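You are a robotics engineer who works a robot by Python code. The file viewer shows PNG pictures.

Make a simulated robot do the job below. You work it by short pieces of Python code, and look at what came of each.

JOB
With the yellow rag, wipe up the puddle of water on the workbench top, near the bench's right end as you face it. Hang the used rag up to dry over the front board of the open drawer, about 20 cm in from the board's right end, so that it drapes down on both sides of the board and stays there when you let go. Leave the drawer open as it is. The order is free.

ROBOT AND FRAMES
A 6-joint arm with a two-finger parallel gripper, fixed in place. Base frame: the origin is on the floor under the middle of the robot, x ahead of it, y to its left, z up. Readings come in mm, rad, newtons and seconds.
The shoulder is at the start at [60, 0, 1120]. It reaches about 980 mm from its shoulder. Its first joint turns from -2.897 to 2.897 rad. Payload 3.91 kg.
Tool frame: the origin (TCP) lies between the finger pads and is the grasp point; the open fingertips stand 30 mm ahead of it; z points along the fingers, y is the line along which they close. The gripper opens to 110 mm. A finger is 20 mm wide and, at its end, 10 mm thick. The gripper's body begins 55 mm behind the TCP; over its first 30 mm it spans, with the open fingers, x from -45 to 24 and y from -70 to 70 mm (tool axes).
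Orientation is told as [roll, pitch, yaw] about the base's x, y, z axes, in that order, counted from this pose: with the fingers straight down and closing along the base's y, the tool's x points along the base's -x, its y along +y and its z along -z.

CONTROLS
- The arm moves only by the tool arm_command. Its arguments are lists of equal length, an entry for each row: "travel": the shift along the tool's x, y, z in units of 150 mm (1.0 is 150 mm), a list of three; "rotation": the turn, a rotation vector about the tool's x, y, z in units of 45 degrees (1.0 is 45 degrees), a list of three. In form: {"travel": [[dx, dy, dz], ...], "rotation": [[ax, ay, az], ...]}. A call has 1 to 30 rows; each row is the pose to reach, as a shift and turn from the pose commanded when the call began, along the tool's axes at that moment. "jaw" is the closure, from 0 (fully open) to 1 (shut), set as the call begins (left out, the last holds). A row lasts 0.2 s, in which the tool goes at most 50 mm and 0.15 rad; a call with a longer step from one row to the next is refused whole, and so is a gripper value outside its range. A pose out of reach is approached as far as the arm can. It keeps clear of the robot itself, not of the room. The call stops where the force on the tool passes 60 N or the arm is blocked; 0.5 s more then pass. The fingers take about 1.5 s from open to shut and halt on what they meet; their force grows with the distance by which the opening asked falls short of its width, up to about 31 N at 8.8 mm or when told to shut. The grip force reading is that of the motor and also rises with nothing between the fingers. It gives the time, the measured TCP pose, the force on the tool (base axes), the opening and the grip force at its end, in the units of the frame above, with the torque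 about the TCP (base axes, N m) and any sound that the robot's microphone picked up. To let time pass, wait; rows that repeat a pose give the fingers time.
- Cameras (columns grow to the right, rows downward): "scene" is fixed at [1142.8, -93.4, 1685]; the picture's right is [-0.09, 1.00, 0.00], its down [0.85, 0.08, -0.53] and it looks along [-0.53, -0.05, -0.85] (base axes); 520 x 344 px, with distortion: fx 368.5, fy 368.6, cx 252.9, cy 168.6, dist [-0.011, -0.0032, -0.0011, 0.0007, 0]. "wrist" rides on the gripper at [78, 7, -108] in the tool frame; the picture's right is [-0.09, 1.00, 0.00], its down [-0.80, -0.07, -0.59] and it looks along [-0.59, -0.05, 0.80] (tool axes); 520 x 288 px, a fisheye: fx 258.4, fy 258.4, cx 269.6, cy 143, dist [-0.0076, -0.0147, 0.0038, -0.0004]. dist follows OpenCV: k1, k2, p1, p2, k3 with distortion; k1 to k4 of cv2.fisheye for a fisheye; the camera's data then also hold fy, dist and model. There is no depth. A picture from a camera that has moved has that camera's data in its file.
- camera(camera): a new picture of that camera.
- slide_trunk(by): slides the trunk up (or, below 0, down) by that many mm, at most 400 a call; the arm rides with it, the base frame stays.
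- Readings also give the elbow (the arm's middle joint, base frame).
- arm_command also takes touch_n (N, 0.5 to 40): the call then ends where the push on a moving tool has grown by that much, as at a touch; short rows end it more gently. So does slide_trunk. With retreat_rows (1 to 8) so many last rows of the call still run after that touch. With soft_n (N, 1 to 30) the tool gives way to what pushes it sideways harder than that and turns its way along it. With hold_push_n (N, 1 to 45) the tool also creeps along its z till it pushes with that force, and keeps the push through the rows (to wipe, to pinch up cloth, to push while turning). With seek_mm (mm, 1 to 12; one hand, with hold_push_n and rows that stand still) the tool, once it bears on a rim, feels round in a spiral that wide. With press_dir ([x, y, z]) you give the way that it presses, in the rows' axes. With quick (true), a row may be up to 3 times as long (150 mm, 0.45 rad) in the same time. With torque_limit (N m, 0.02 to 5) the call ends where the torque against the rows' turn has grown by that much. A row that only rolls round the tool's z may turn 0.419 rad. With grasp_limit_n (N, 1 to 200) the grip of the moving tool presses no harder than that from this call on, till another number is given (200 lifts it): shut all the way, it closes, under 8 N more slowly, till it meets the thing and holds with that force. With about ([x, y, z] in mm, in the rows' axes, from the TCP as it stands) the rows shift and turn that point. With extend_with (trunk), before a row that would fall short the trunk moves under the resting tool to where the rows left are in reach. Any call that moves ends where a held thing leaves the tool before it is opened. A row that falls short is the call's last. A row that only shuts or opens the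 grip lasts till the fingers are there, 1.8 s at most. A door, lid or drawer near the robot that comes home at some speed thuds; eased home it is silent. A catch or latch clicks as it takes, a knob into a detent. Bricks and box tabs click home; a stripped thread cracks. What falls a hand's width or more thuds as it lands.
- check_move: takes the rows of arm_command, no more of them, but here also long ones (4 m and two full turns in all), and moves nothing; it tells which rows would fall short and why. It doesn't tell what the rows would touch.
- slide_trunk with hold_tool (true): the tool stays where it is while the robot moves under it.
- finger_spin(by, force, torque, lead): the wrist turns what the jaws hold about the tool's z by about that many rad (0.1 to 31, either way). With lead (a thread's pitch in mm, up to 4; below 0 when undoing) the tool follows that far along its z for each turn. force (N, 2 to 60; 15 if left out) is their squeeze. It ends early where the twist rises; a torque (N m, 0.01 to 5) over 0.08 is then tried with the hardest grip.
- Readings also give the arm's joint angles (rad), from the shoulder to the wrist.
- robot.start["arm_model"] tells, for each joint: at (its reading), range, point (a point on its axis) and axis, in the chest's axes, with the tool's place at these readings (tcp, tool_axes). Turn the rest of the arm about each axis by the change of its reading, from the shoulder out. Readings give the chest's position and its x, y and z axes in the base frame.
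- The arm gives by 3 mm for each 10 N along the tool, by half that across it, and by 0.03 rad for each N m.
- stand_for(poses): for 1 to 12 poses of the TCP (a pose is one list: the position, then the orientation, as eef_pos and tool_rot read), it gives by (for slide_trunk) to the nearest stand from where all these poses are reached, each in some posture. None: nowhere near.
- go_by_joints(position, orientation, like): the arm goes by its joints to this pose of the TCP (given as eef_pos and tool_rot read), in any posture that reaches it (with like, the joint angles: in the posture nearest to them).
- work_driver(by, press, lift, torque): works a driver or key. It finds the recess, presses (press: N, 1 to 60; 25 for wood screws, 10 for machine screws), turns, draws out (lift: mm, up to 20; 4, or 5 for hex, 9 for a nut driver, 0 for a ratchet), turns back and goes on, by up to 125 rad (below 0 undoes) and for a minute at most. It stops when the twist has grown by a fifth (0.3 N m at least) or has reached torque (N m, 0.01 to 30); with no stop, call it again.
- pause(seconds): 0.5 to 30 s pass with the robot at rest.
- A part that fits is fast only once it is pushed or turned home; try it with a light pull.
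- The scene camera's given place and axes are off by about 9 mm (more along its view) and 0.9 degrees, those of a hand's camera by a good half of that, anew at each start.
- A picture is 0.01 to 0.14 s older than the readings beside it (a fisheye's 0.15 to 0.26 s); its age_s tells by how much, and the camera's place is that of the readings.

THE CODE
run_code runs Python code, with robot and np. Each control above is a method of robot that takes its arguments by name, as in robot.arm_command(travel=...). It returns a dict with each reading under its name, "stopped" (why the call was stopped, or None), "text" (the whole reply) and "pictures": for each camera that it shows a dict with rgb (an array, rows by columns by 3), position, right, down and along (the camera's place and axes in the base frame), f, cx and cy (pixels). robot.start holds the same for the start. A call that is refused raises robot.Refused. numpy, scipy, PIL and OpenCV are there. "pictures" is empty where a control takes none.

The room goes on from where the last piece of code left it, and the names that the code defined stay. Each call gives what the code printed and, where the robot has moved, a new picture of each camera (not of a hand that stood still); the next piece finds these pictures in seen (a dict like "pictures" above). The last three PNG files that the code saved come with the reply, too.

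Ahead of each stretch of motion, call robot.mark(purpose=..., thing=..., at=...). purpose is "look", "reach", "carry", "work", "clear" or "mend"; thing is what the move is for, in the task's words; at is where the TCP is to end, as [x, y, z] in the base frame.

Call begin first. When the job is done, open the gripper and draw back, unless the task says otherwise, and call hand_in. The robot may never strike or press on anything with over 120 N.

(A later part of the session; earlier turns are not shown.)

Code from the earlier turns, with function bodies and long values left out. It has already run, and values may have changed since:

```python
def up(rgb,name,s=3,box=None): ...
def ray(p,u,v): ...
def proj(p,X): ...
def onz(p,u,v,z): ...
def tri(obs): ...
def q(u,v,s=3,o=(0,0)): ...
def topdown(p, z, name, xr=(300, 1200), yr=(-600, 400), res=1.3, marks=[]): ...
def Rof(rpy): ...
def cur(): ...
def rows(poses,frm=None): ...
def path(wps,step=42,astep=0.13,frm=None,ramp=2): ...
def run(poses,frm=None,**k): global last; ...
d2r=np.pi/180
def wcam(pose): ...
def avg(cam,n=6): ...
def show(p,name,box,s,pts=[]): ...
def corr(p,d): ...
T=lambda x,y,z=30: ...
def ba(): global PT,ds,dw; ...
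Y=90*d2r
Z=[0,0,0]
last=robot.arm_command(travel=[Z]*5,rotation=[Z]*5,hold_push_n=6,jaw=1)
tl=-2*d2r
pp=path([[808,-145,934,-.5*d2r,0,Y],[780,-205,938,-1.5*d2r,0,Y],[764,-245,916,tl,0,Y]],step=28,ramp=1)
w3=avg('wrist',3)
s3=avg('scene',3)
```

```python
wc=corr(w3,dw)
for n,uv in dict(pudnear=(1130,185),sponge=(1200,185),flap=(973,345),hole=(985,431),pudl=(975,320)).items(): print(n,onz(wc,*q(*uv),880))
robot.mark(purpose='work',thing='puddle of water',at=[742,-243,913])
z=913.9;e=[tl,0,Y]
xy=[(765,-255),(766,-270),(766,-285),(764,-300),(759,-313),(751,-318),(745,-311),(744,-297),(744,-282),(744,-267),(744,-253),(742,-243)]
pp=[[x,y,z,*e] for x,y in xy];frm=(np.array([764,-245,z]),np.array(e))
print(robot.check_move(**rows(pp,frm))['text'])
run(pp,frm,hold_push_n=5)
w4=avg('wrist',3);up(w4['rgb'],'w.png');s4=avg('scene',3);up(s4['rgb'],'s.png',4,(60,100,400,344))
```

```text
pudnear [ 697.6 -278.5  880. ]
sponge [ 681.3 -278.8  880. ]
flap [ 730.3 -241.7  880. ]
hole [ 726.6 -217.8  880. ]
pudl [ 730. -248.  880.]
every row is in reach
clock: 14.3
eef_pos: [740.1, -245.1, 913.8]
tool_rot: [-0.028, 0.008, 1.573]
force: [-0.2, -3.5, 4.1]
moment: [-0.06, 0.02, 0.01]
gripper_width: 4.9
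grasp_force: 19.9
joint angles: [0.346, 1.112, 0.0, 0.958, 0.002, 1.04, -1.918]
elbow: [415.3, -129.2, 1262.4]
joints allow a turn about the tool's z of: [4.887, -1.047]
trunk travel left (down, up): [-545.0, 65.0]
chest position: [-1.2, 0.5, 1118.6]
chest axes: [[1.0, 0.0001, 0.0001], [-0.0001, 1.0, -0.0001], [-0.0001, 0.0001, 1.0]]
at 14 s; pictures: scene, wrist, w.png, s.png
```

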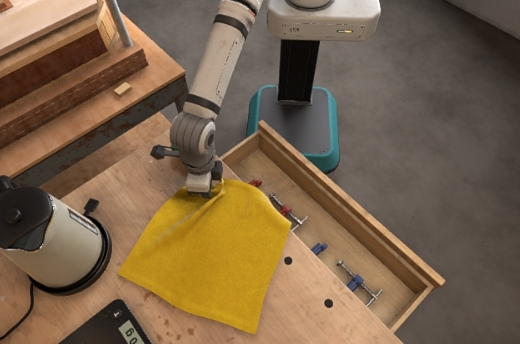

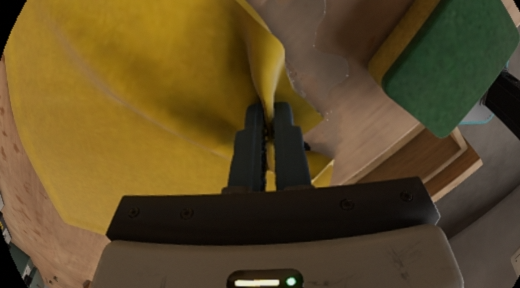

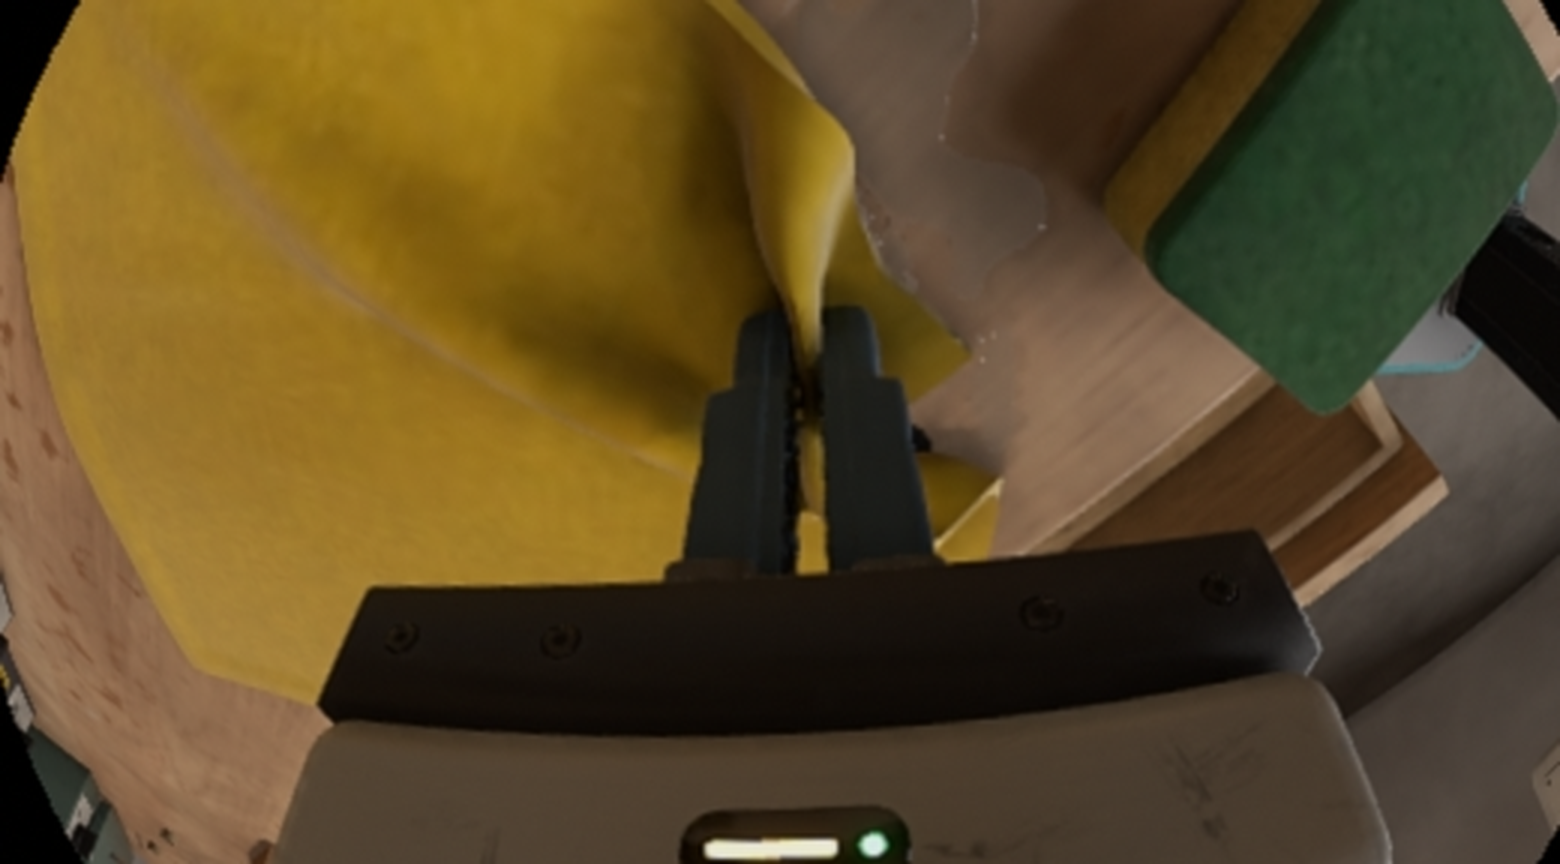

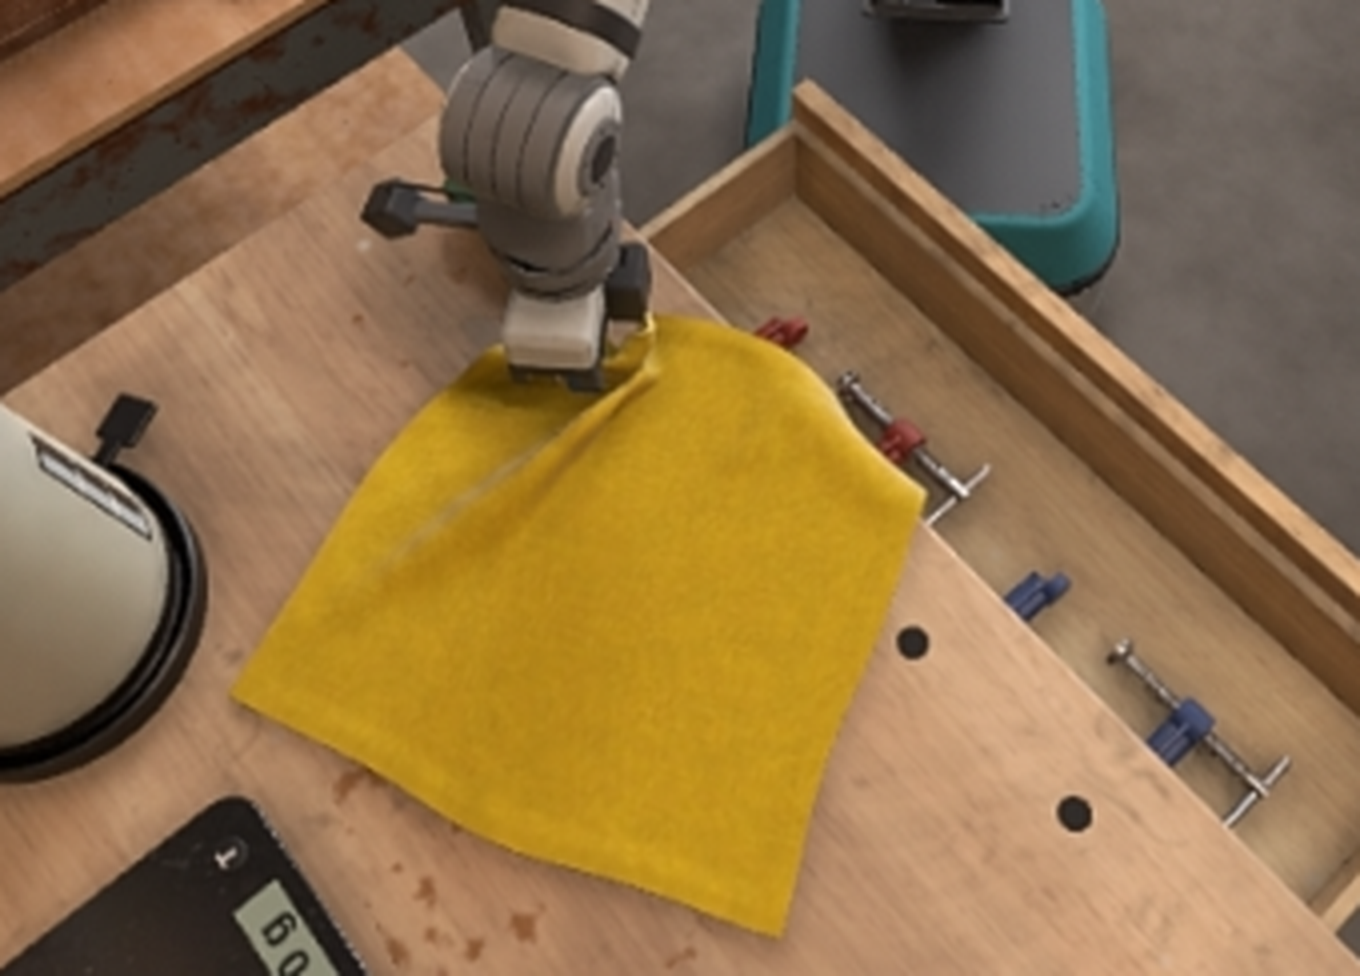

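```python
robot.mark(purpose='work',thing='puddle of water',at=[728,-335,913])
xy=[(735,-242),(727,-246),(721,-254),(718,-263),(717,-272),(717,-281),(718,-290),(720,-299),(721,-308),(722,-317),(724,-326),(728,-335)]
pp=[[x,y,z,*e] for x,y in xy];frm=(np.array([741.5,-243.5,z]),np.array(e))
run(pp,frm,hold_push_n=5)
w5=avg('wrist',3);up(w5['rgb'],'w.png');s5=avg('scene',3);up(s5['rgb'],'s.png',4,(60,100,400,344))
```

```text
clock: 17.2
eef_pos: [727.9, -333.7, 914.6]
tool_rot: [-0.026, 0.002, 1.573]
force: [-1.7, 1.3, 3.9]
moment: [0.1, 0.05, 0.04]
gripper_width: 4.9
grasp_force: 20.2
joint angles: [0.466, 1.201, 0.0, 0.773, 0.01, 1.143, -2.044]
elbow: [406.3, -173.4, 1229.3]
joints allow a turn about the tool's z of: [5.061, -0.873]
trunk travel left (down, up): [-545.0, 65.0]
chest position: [-1.4, 1.0, 1118.6]
chest axes: [[1.0, 0.0001, 0.0003], [-0.0001, 1.0, -0.0005], [-0.0003, 0.0005, 1.0]]
at 17 s; pictures: scene, wrist, w.png, s.png
```

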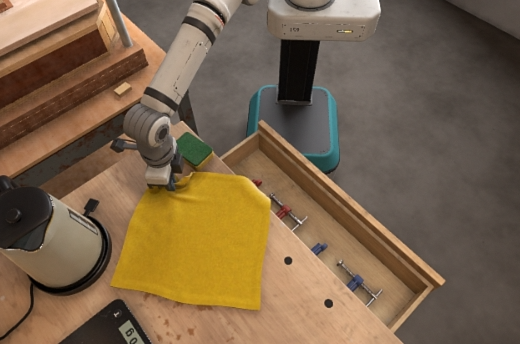

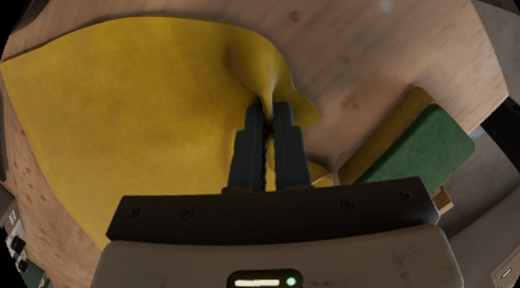

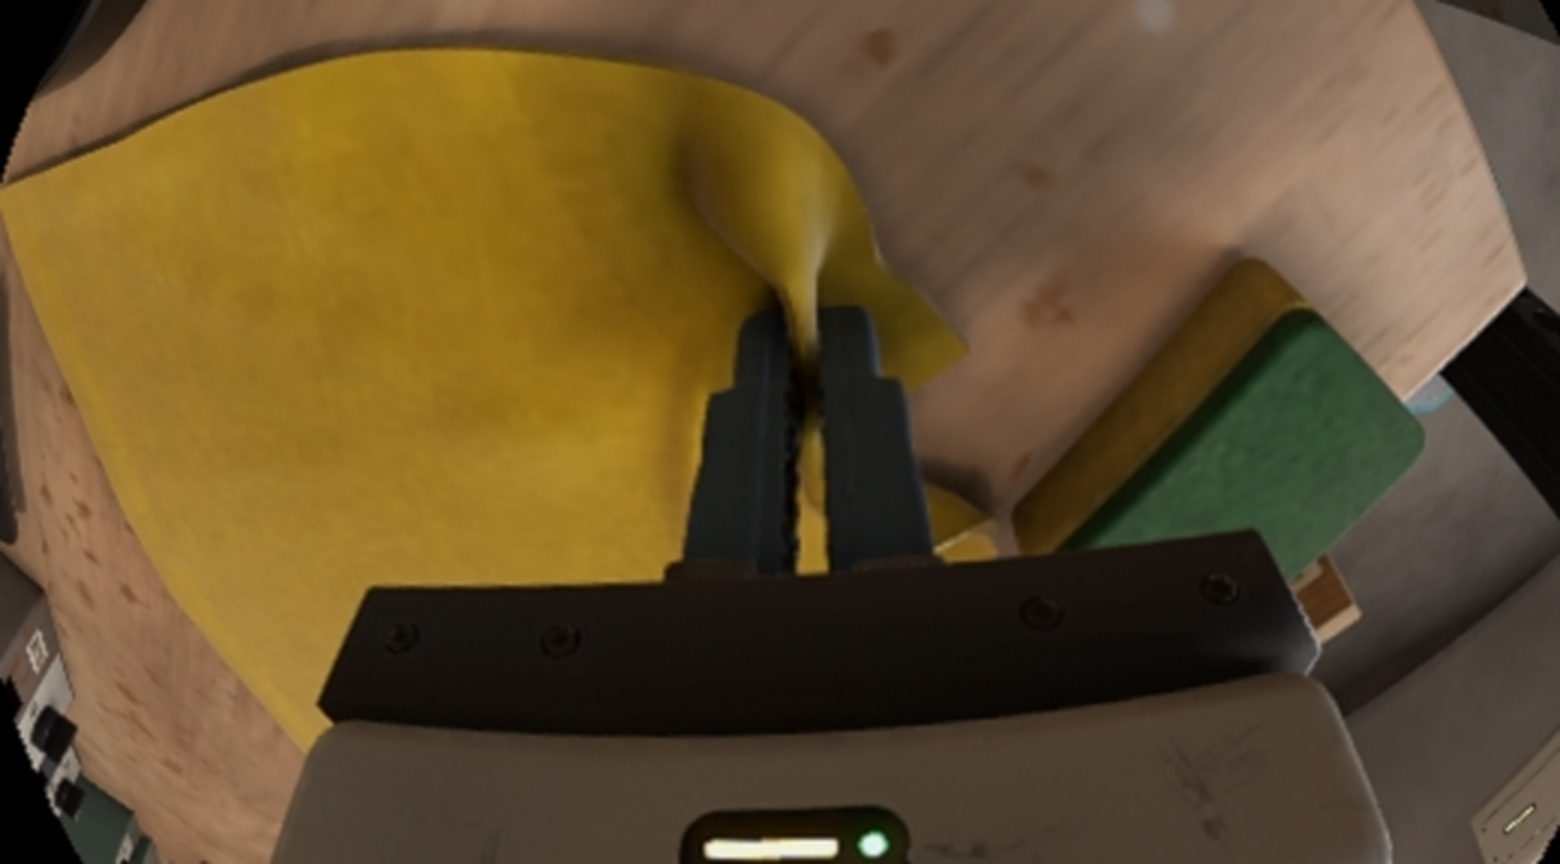

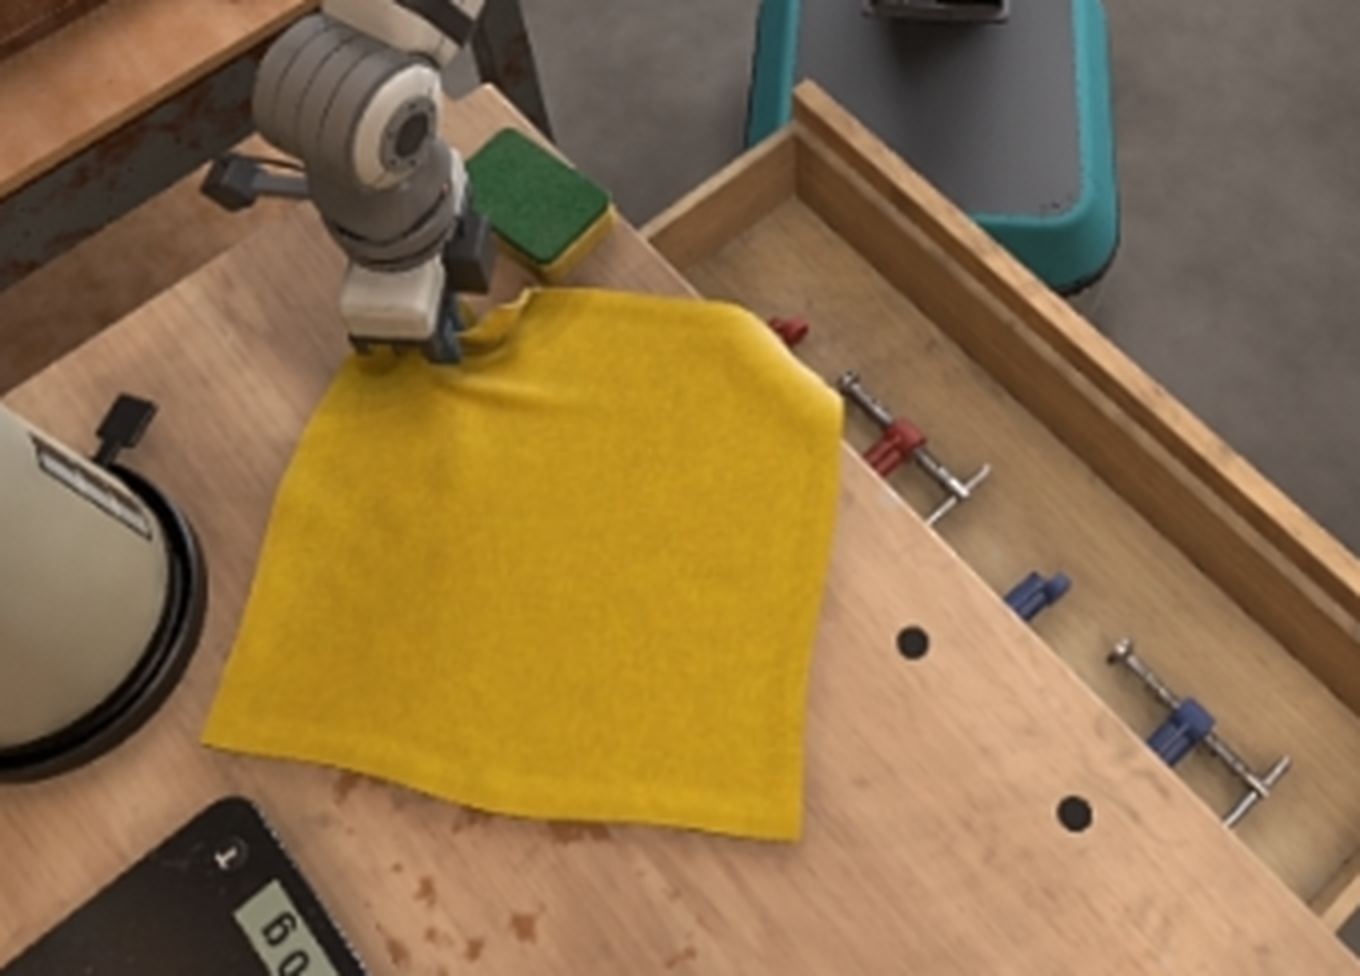

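```python
robot.mark(purpose='work',thing='puddle of water',at=[736,-238,913])
xy=[(731,-329),(732,-320),(732,-311),(732,-302),(732,-293),(732,-284),(732,-275),(732,-266),(732,-257),(733,-247),(736,-238)]
pp=[[x,y,z,*e] for x,y in xy];frm=(np.array([728,-335,z]),np.array(e))
run(pp,frm,hold_push_n=5)
w6=avg('wrist',4);up(w6['rgb'],'w.png');s6=avg('scene',3);up(s6['rgb'],'s.png',4,(60,100,400,344))
```

```text
clock: 20.0
eef_pos: [735.7, -238.3, 913.7]
tool_rot: [-0.029, 0.008, 1.573]
force: [-0.2, -2.0, 3.4]
moment: [-0.08, 0.05, 0.01]
gripper_width: 4.9
grasp_force: 19.4
joint angles: [0.34, 1.089, 0.0, 1.009, 0.0, 1.016, -1.913]
elbow: [408.9, -122.6, 1270.5]
joints allow a turn about the tool's z of: [4.887, -1.047]
trunk travel left (down, up): [-545.0, 65.0]
chest position: [-1.2, 0.5, 1118.6]
chest axes: [[1.0, 0.0001, 0.0002], [-0.0001, 1.0, 0.0], [-0.0002, 0.0, 1.0]]
at 20 s; pictures: scene, wrist, w.png, s.png
```

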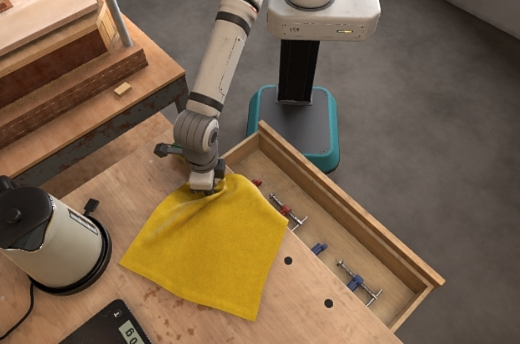

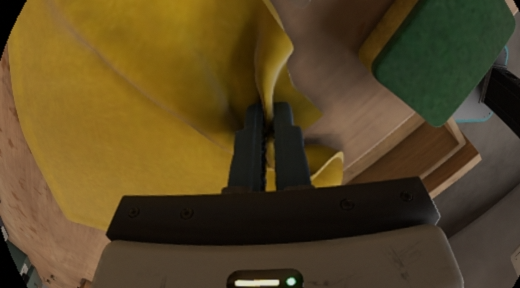

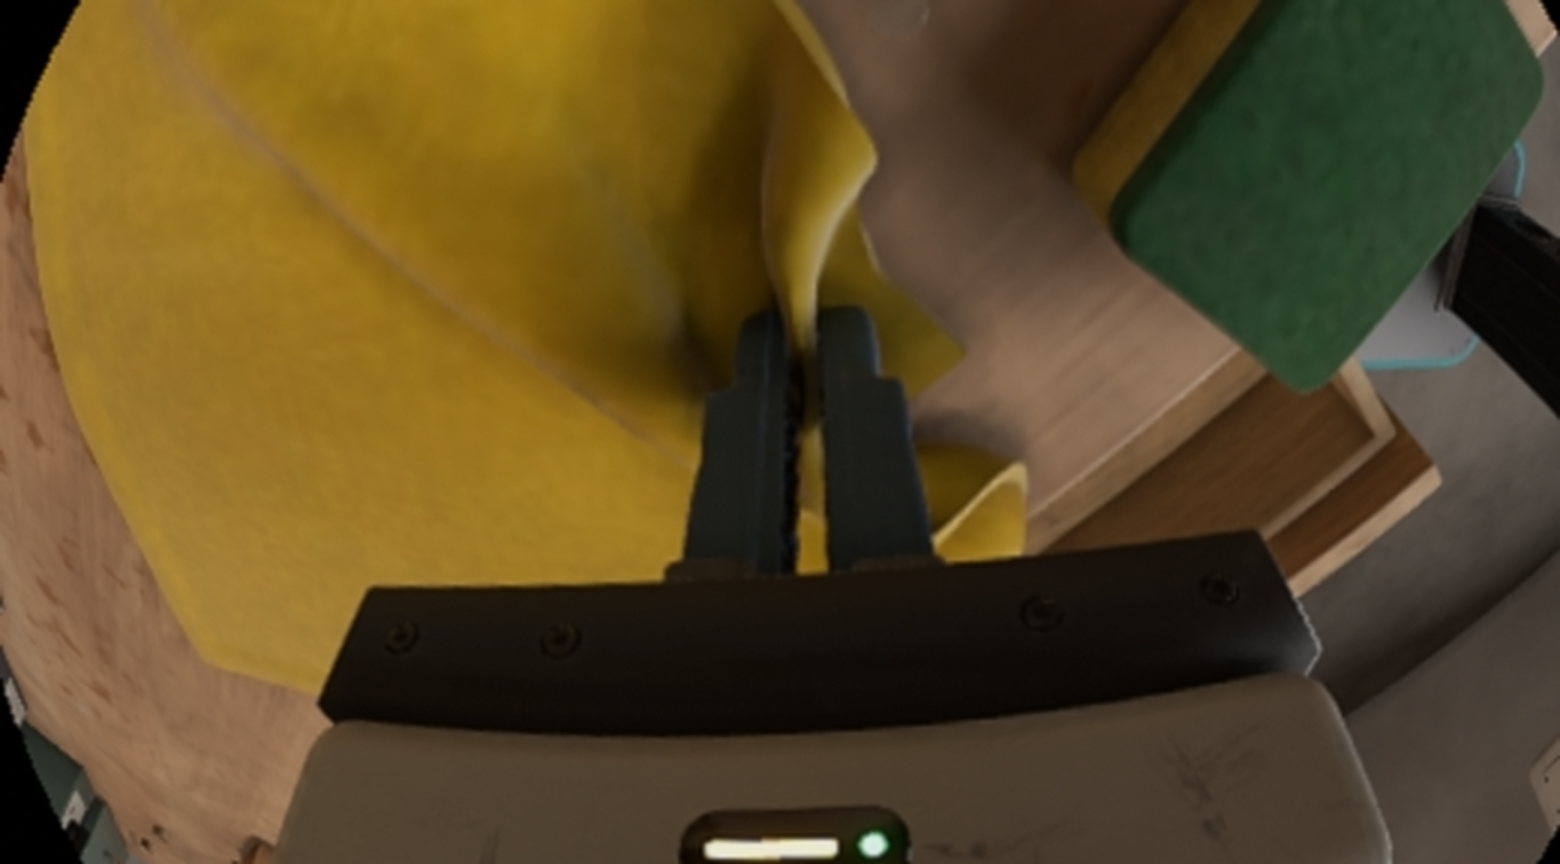

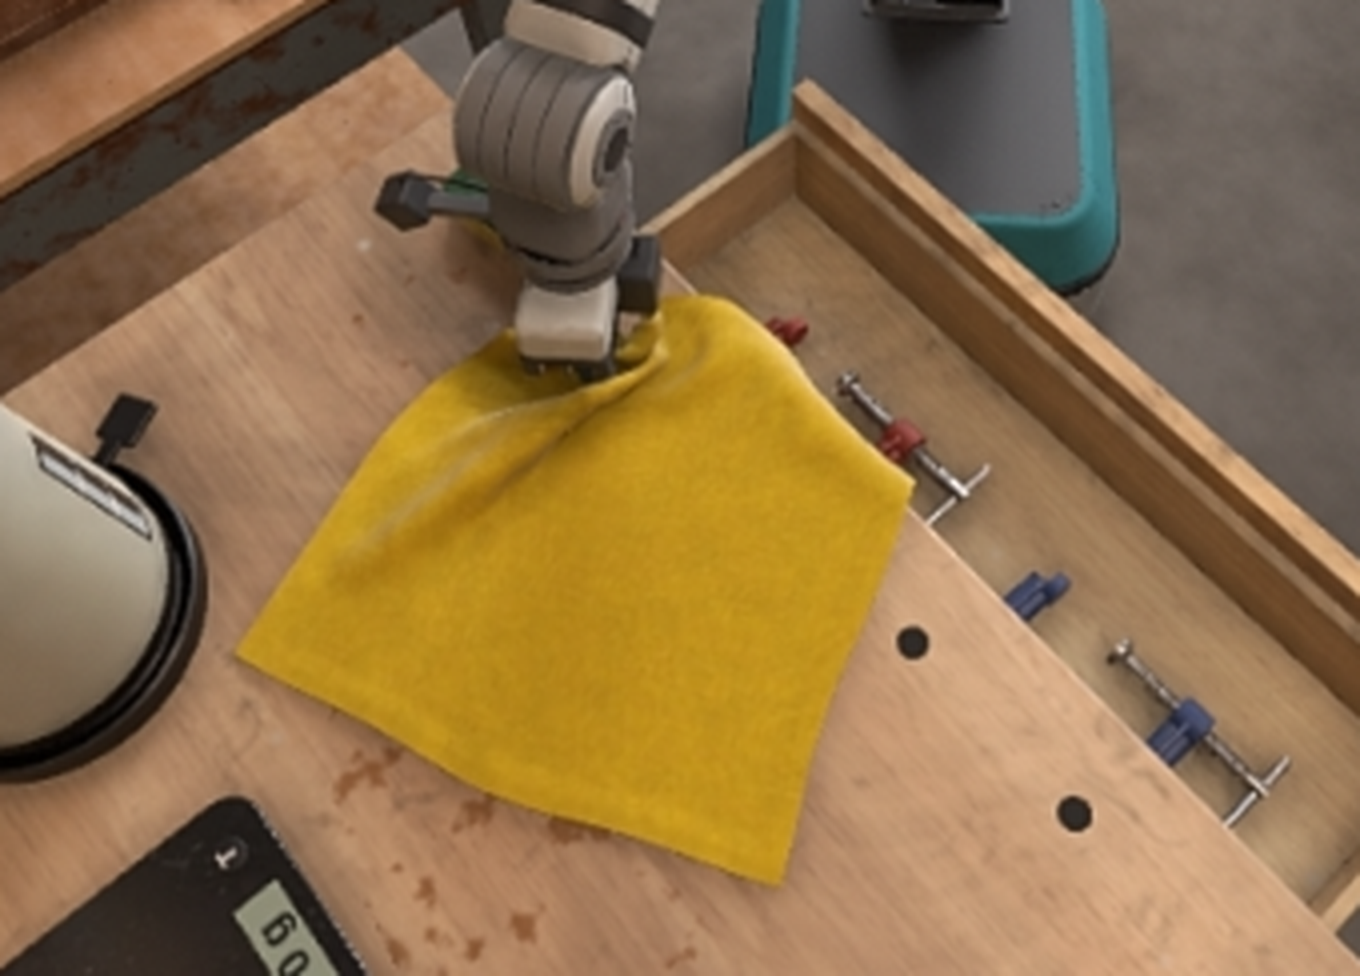

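```python
def enh(rgb,name,s,box):
    a=rgb[box[1]:box[3],box[0]:box[2]].astype(float);lo,hi=np.percentile(a,1),np.percentile(a,99.5)
    up(np.clip((a-lo)/(hi-lo)*255,0,255).astype(np.uint8),name,s)
w6=avg('wrist',10)
enh(w6['rgb'],'w.png',9,(255,0,365,130))
wc=corr(w6,dw)
for uv in[(865,5),(925,15),(895,40)]:print(onz(wc,*q(*uv),880))
```

```text
[ 721.6 -308.7  880. ]
[ 710.7 -306.3  880. ]
[ 716.5 -301.7  880. ]
at 20 s; pictures: w.png
```

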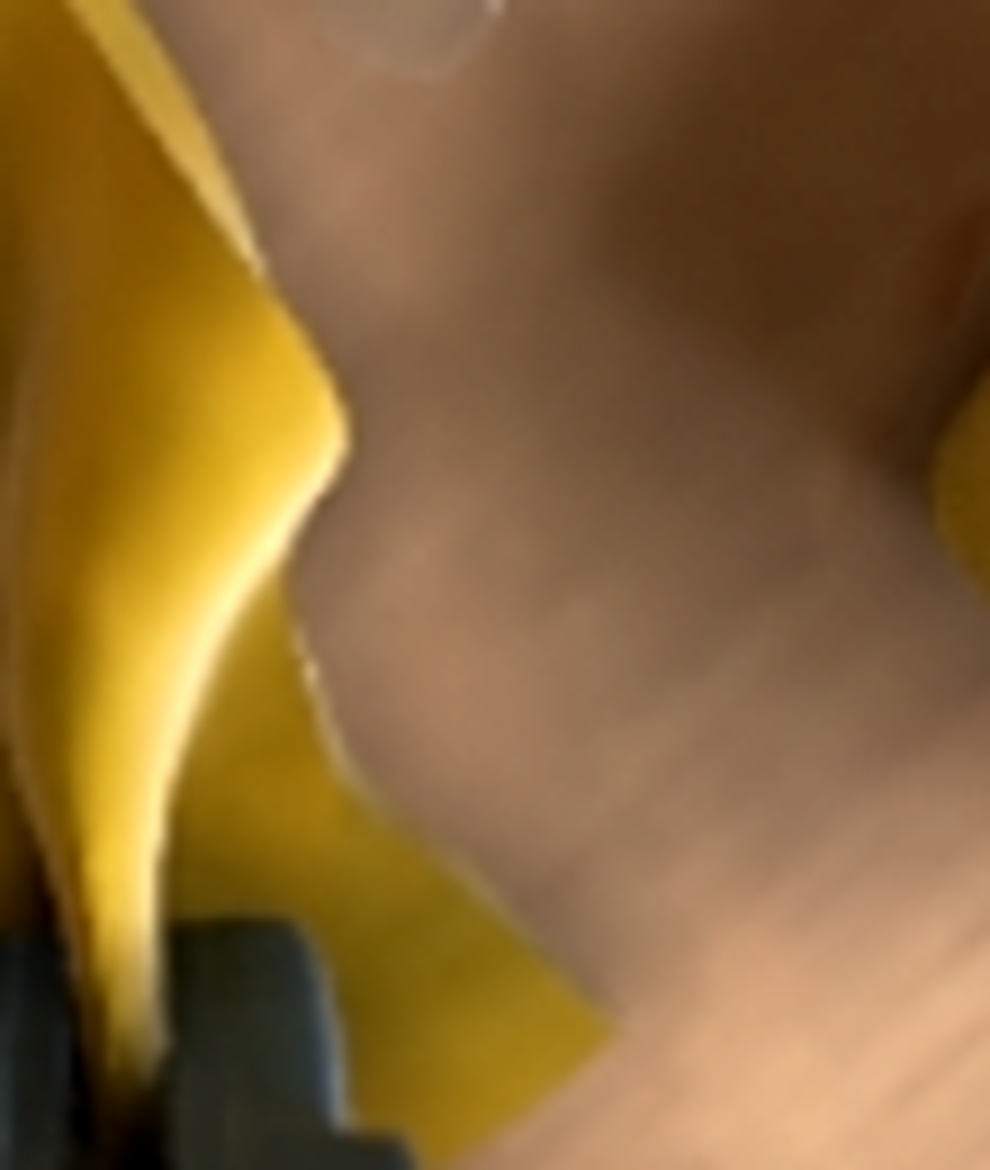

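```python
robot.mark(purpose='work',thing='puddle of water',at=[740,-262,913])
xyw=[(734,-248,89),(731,-263,86),(726,-278,83),(721,-292,80),(718,-303,77),(718,-312,75),(718,-321,75),(720,-332,75),(722,-344,75),(724,-355,75),(726,-362,75),
     (726,-356,75),(724,-345,75),(722,-334,75),(721,-324,75),(721,-315,75),(721,-306,75),(724,-295,75),(729,-282,75),(735,-270,75),(740,-262,75)]
pp=[[x,y,z,tl,0,w*d2r] for x,y,w in xyw];frm=(np.array([736,-238,z]),np.array(e))
print(robot.check_move(**rows(pp,frm))['text'])
run(pp,frm,hold_push_n=5)
w7=avg('wrist',6);up(w7['rgb'],'w.png');s7=avg('scene',3);up(s7['rgb'],'s.png',4,(60,100,400,344));enh(w7['rgb'],'w2.png',8,(255,0,385,130))
```

```text
every row is in reach
clock: 24.8
eef_pos: [739.0, -264.7, 913.7]
tool_rot: [-0.034, 0.013, 1.312]
force: [-0.5, -2.0, 5.6]
moment: [-0.05, 0.06, 0.08]
gripper_width: 4.8
grasp_force: 19.5
joint angles: [0.368, 1.122, 0.0, 0.937, -0.01, 1.047, -1.676]
elbow: [413.7, -135.7, 1259.6]
joints allow a turn about the tool's z of: [4.538, -1.222]
trunk travel left (down, up): [-545.0, 65.0]
chest position: [-1.4, 0.5, 1118.7]
chest axes: [[1.0, 0.0, 0.0003], [0.0, 1.0, 0.0], [-0.0003, 0.0, 1.0]]
at 25 s; pictures: scene, wrist, w.png, s.png, w2.png
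```

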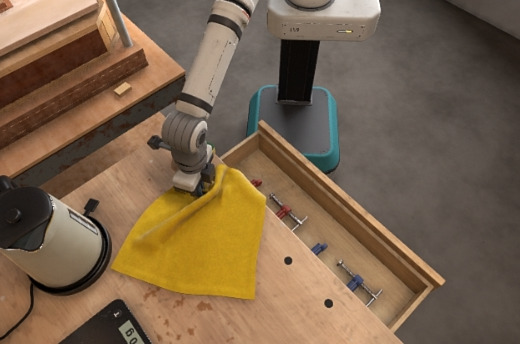

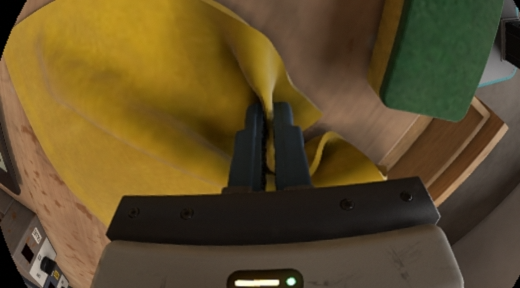

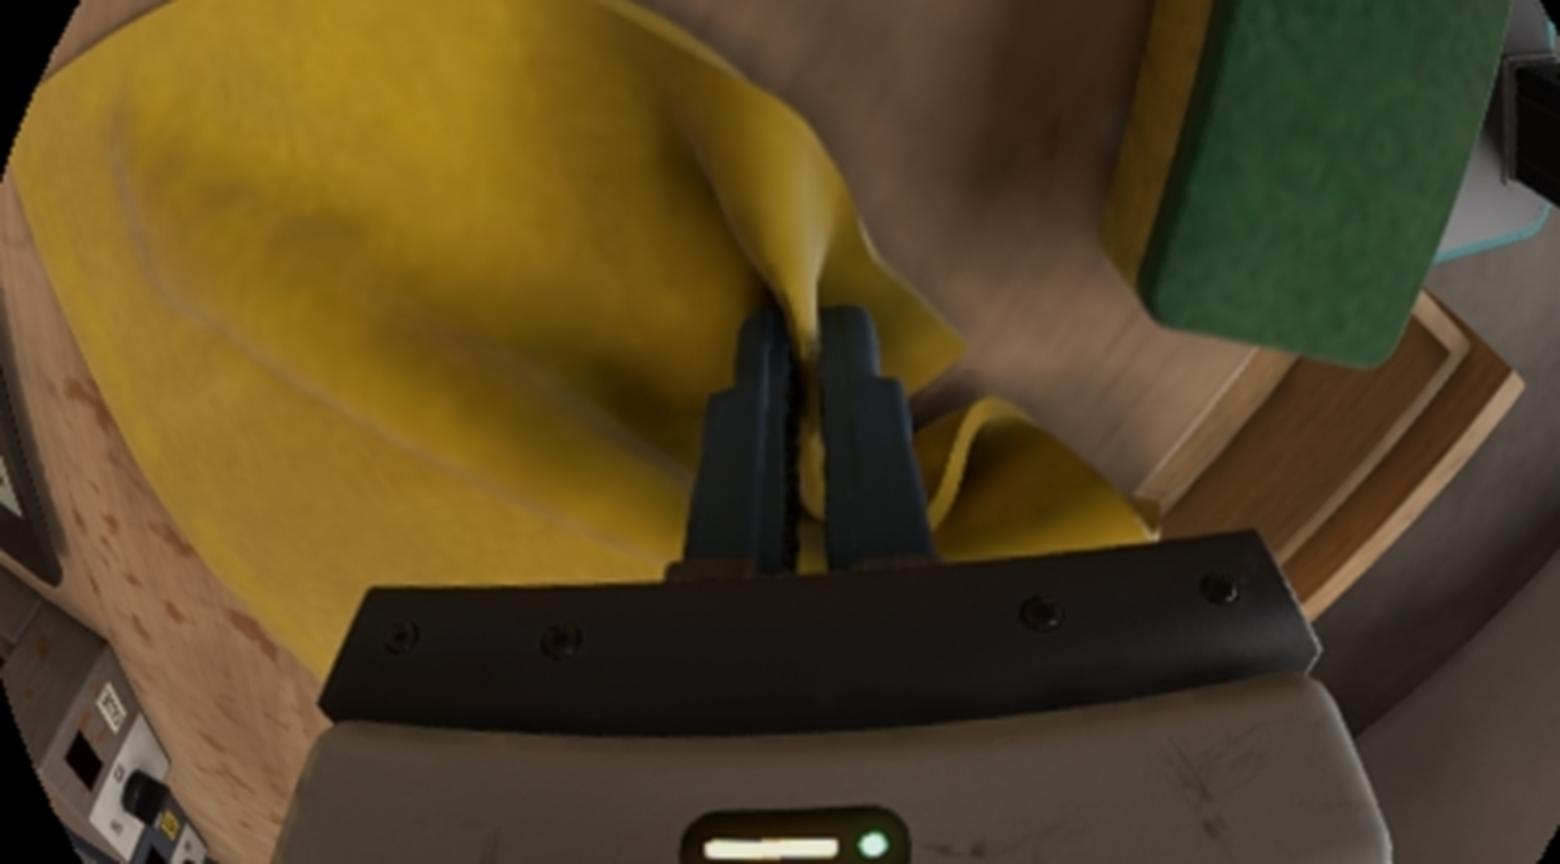

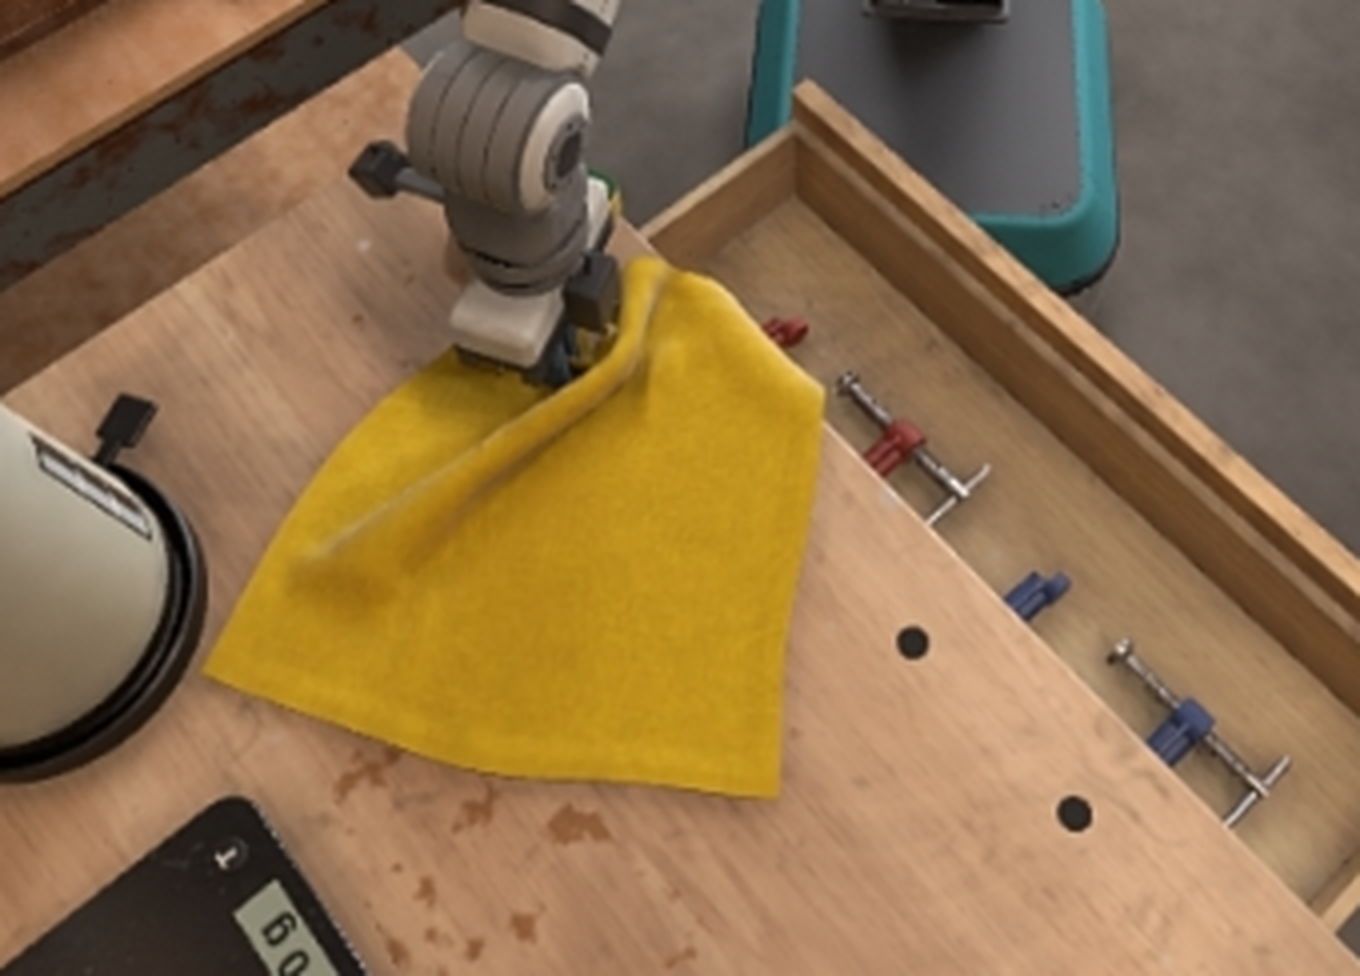

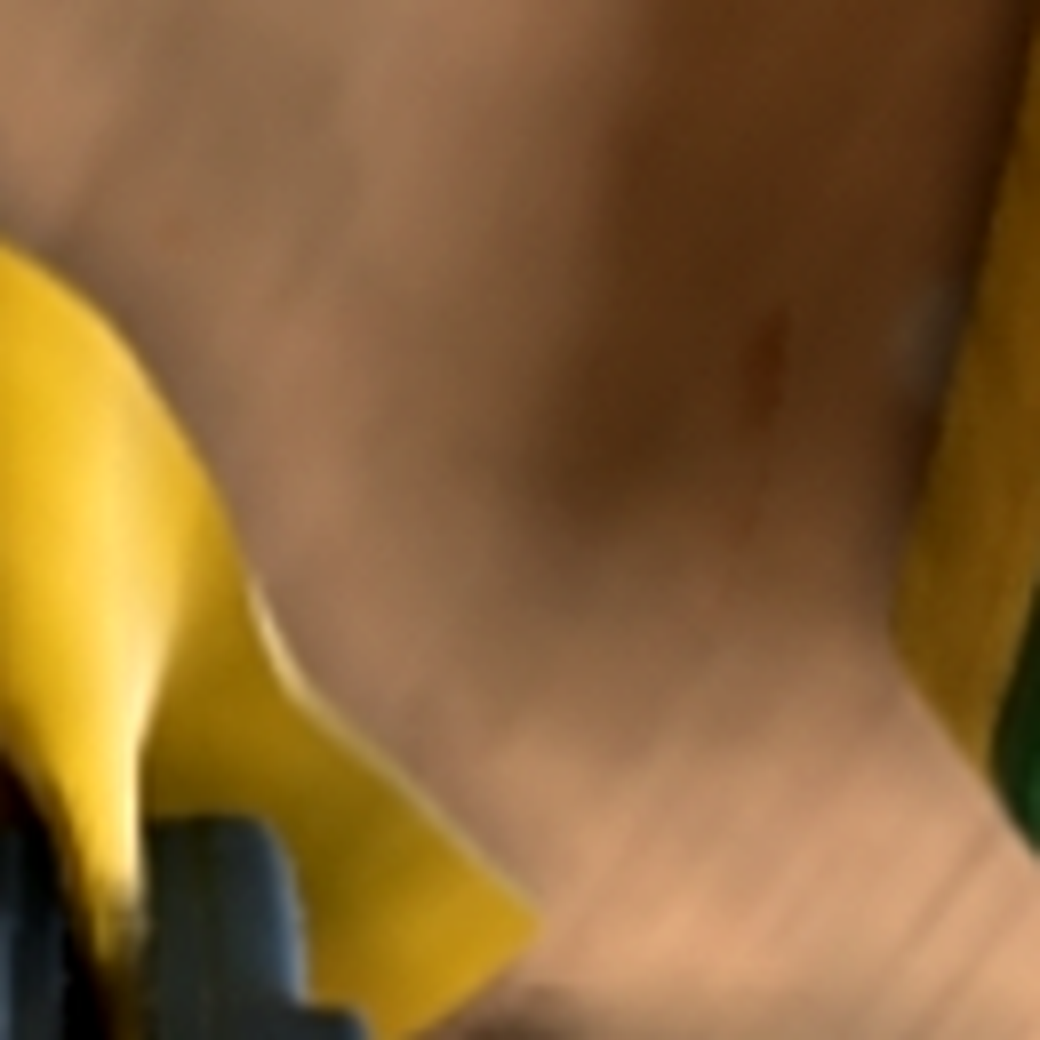

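```python
Rm=(PT['Ro']+PT['Ri'])/2;Lm=(PT['Lo']+PT['Li'])/2
u=(Lm-Rm);u[2]=0;print(np.linalg.norm(u));u/=np.linalg.norm(u);n=np.array([u[1],-u[0],0]);H=Rm+200*u;H[2]=825
YB=np.arctan2(u[1],u[0]);print(H,YB/d2r)
def B(a,b,zz):return [*(H+a*u+b*n)[:2],zz]
robot.mark(purpose='carry',thing='yellow rag',at=[float(v) for v in B(0,80,1270)])
pp=path([[739,-235,1000,-1*d2r,0,72*d2r],[712,-145,1170,0,0,58*d2r],[*B(0,80,1270),0,0,YB]],step=38,ramp=2);print(pp)
run(pp)
w8=avg('wrist',1);up(w8['rgb'],'w.png');s8=avg('scene',6);up(s8['rgb'],'s.png');up(s8['rgb'],'s2.png',7,(140,100,320,250))
```

```text
626.4265506260048
[610.2   7.7 825. ] 44.89856392442412
[[ 739.  -261.3  925.2   -0.     0.     1.3]
 [ 739.  -254.   948.2   -0.     0.     1.3]
 [ 739.  -242.   982.2   -0.     0.     1.3]
 [ 738.7 -228.5 1015.6   -0.     0.     1.2]
 [ 736.1 -213.9 1048.4   -0.     0.     1.2]
 [ 731.6 -198.3 1080.6   -0.     0.     1.2]
 [ 725.7 -181.6 1112.    -0.     0.     1.1]
 [ 718.8 -163.5 1142.5   -0.     0.     1.1]
 [ 711.5 -143.7 1171.7    0.     0.     1. ]
 [ 702.8 -122.1 1199.2    0.     0.     1. ]
 [ 692.   -98.9 1224.6    0.     0.     0.9]
 [ 679.8  -74.4 1248.1    0.     0.     0.8]
 [ 671.1  -57.5 1262.9    0.     0.     0.8]
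 [ 666.7  -48.9 1270.     0.     0.     0.8]]
clock: 28.2
eef_pos: [667.5, -50.8, 1269.4]
tool_rot: [0.005, -0.007, 0.784]
force: [-0.5, -0.1, -0.5]
moment: [0.0, 0.03, 0.08]
gripper_width: 5.0
grasp_force: 19.6
joint angles: [0.086, 0.545, 0.0, 1.04, 0.009, 1.557, -0.869]
elbow: [299.2, -21.8, 1440.8]
joints allow a turn about the tool's z of: [3.84, -2.094]
trunk travel left (down, up): [-545.0, 65.0]
chest position: [-0.7, 0.5, 1118.6]
chest axes: [[1.0, 0.0, -0.0004], [0.0, 1.0, 0.0], [0.0004, 0.0, 1.0]]
at 29 s; pictures: scene, wrist, w.png, s.png, s2.png
```

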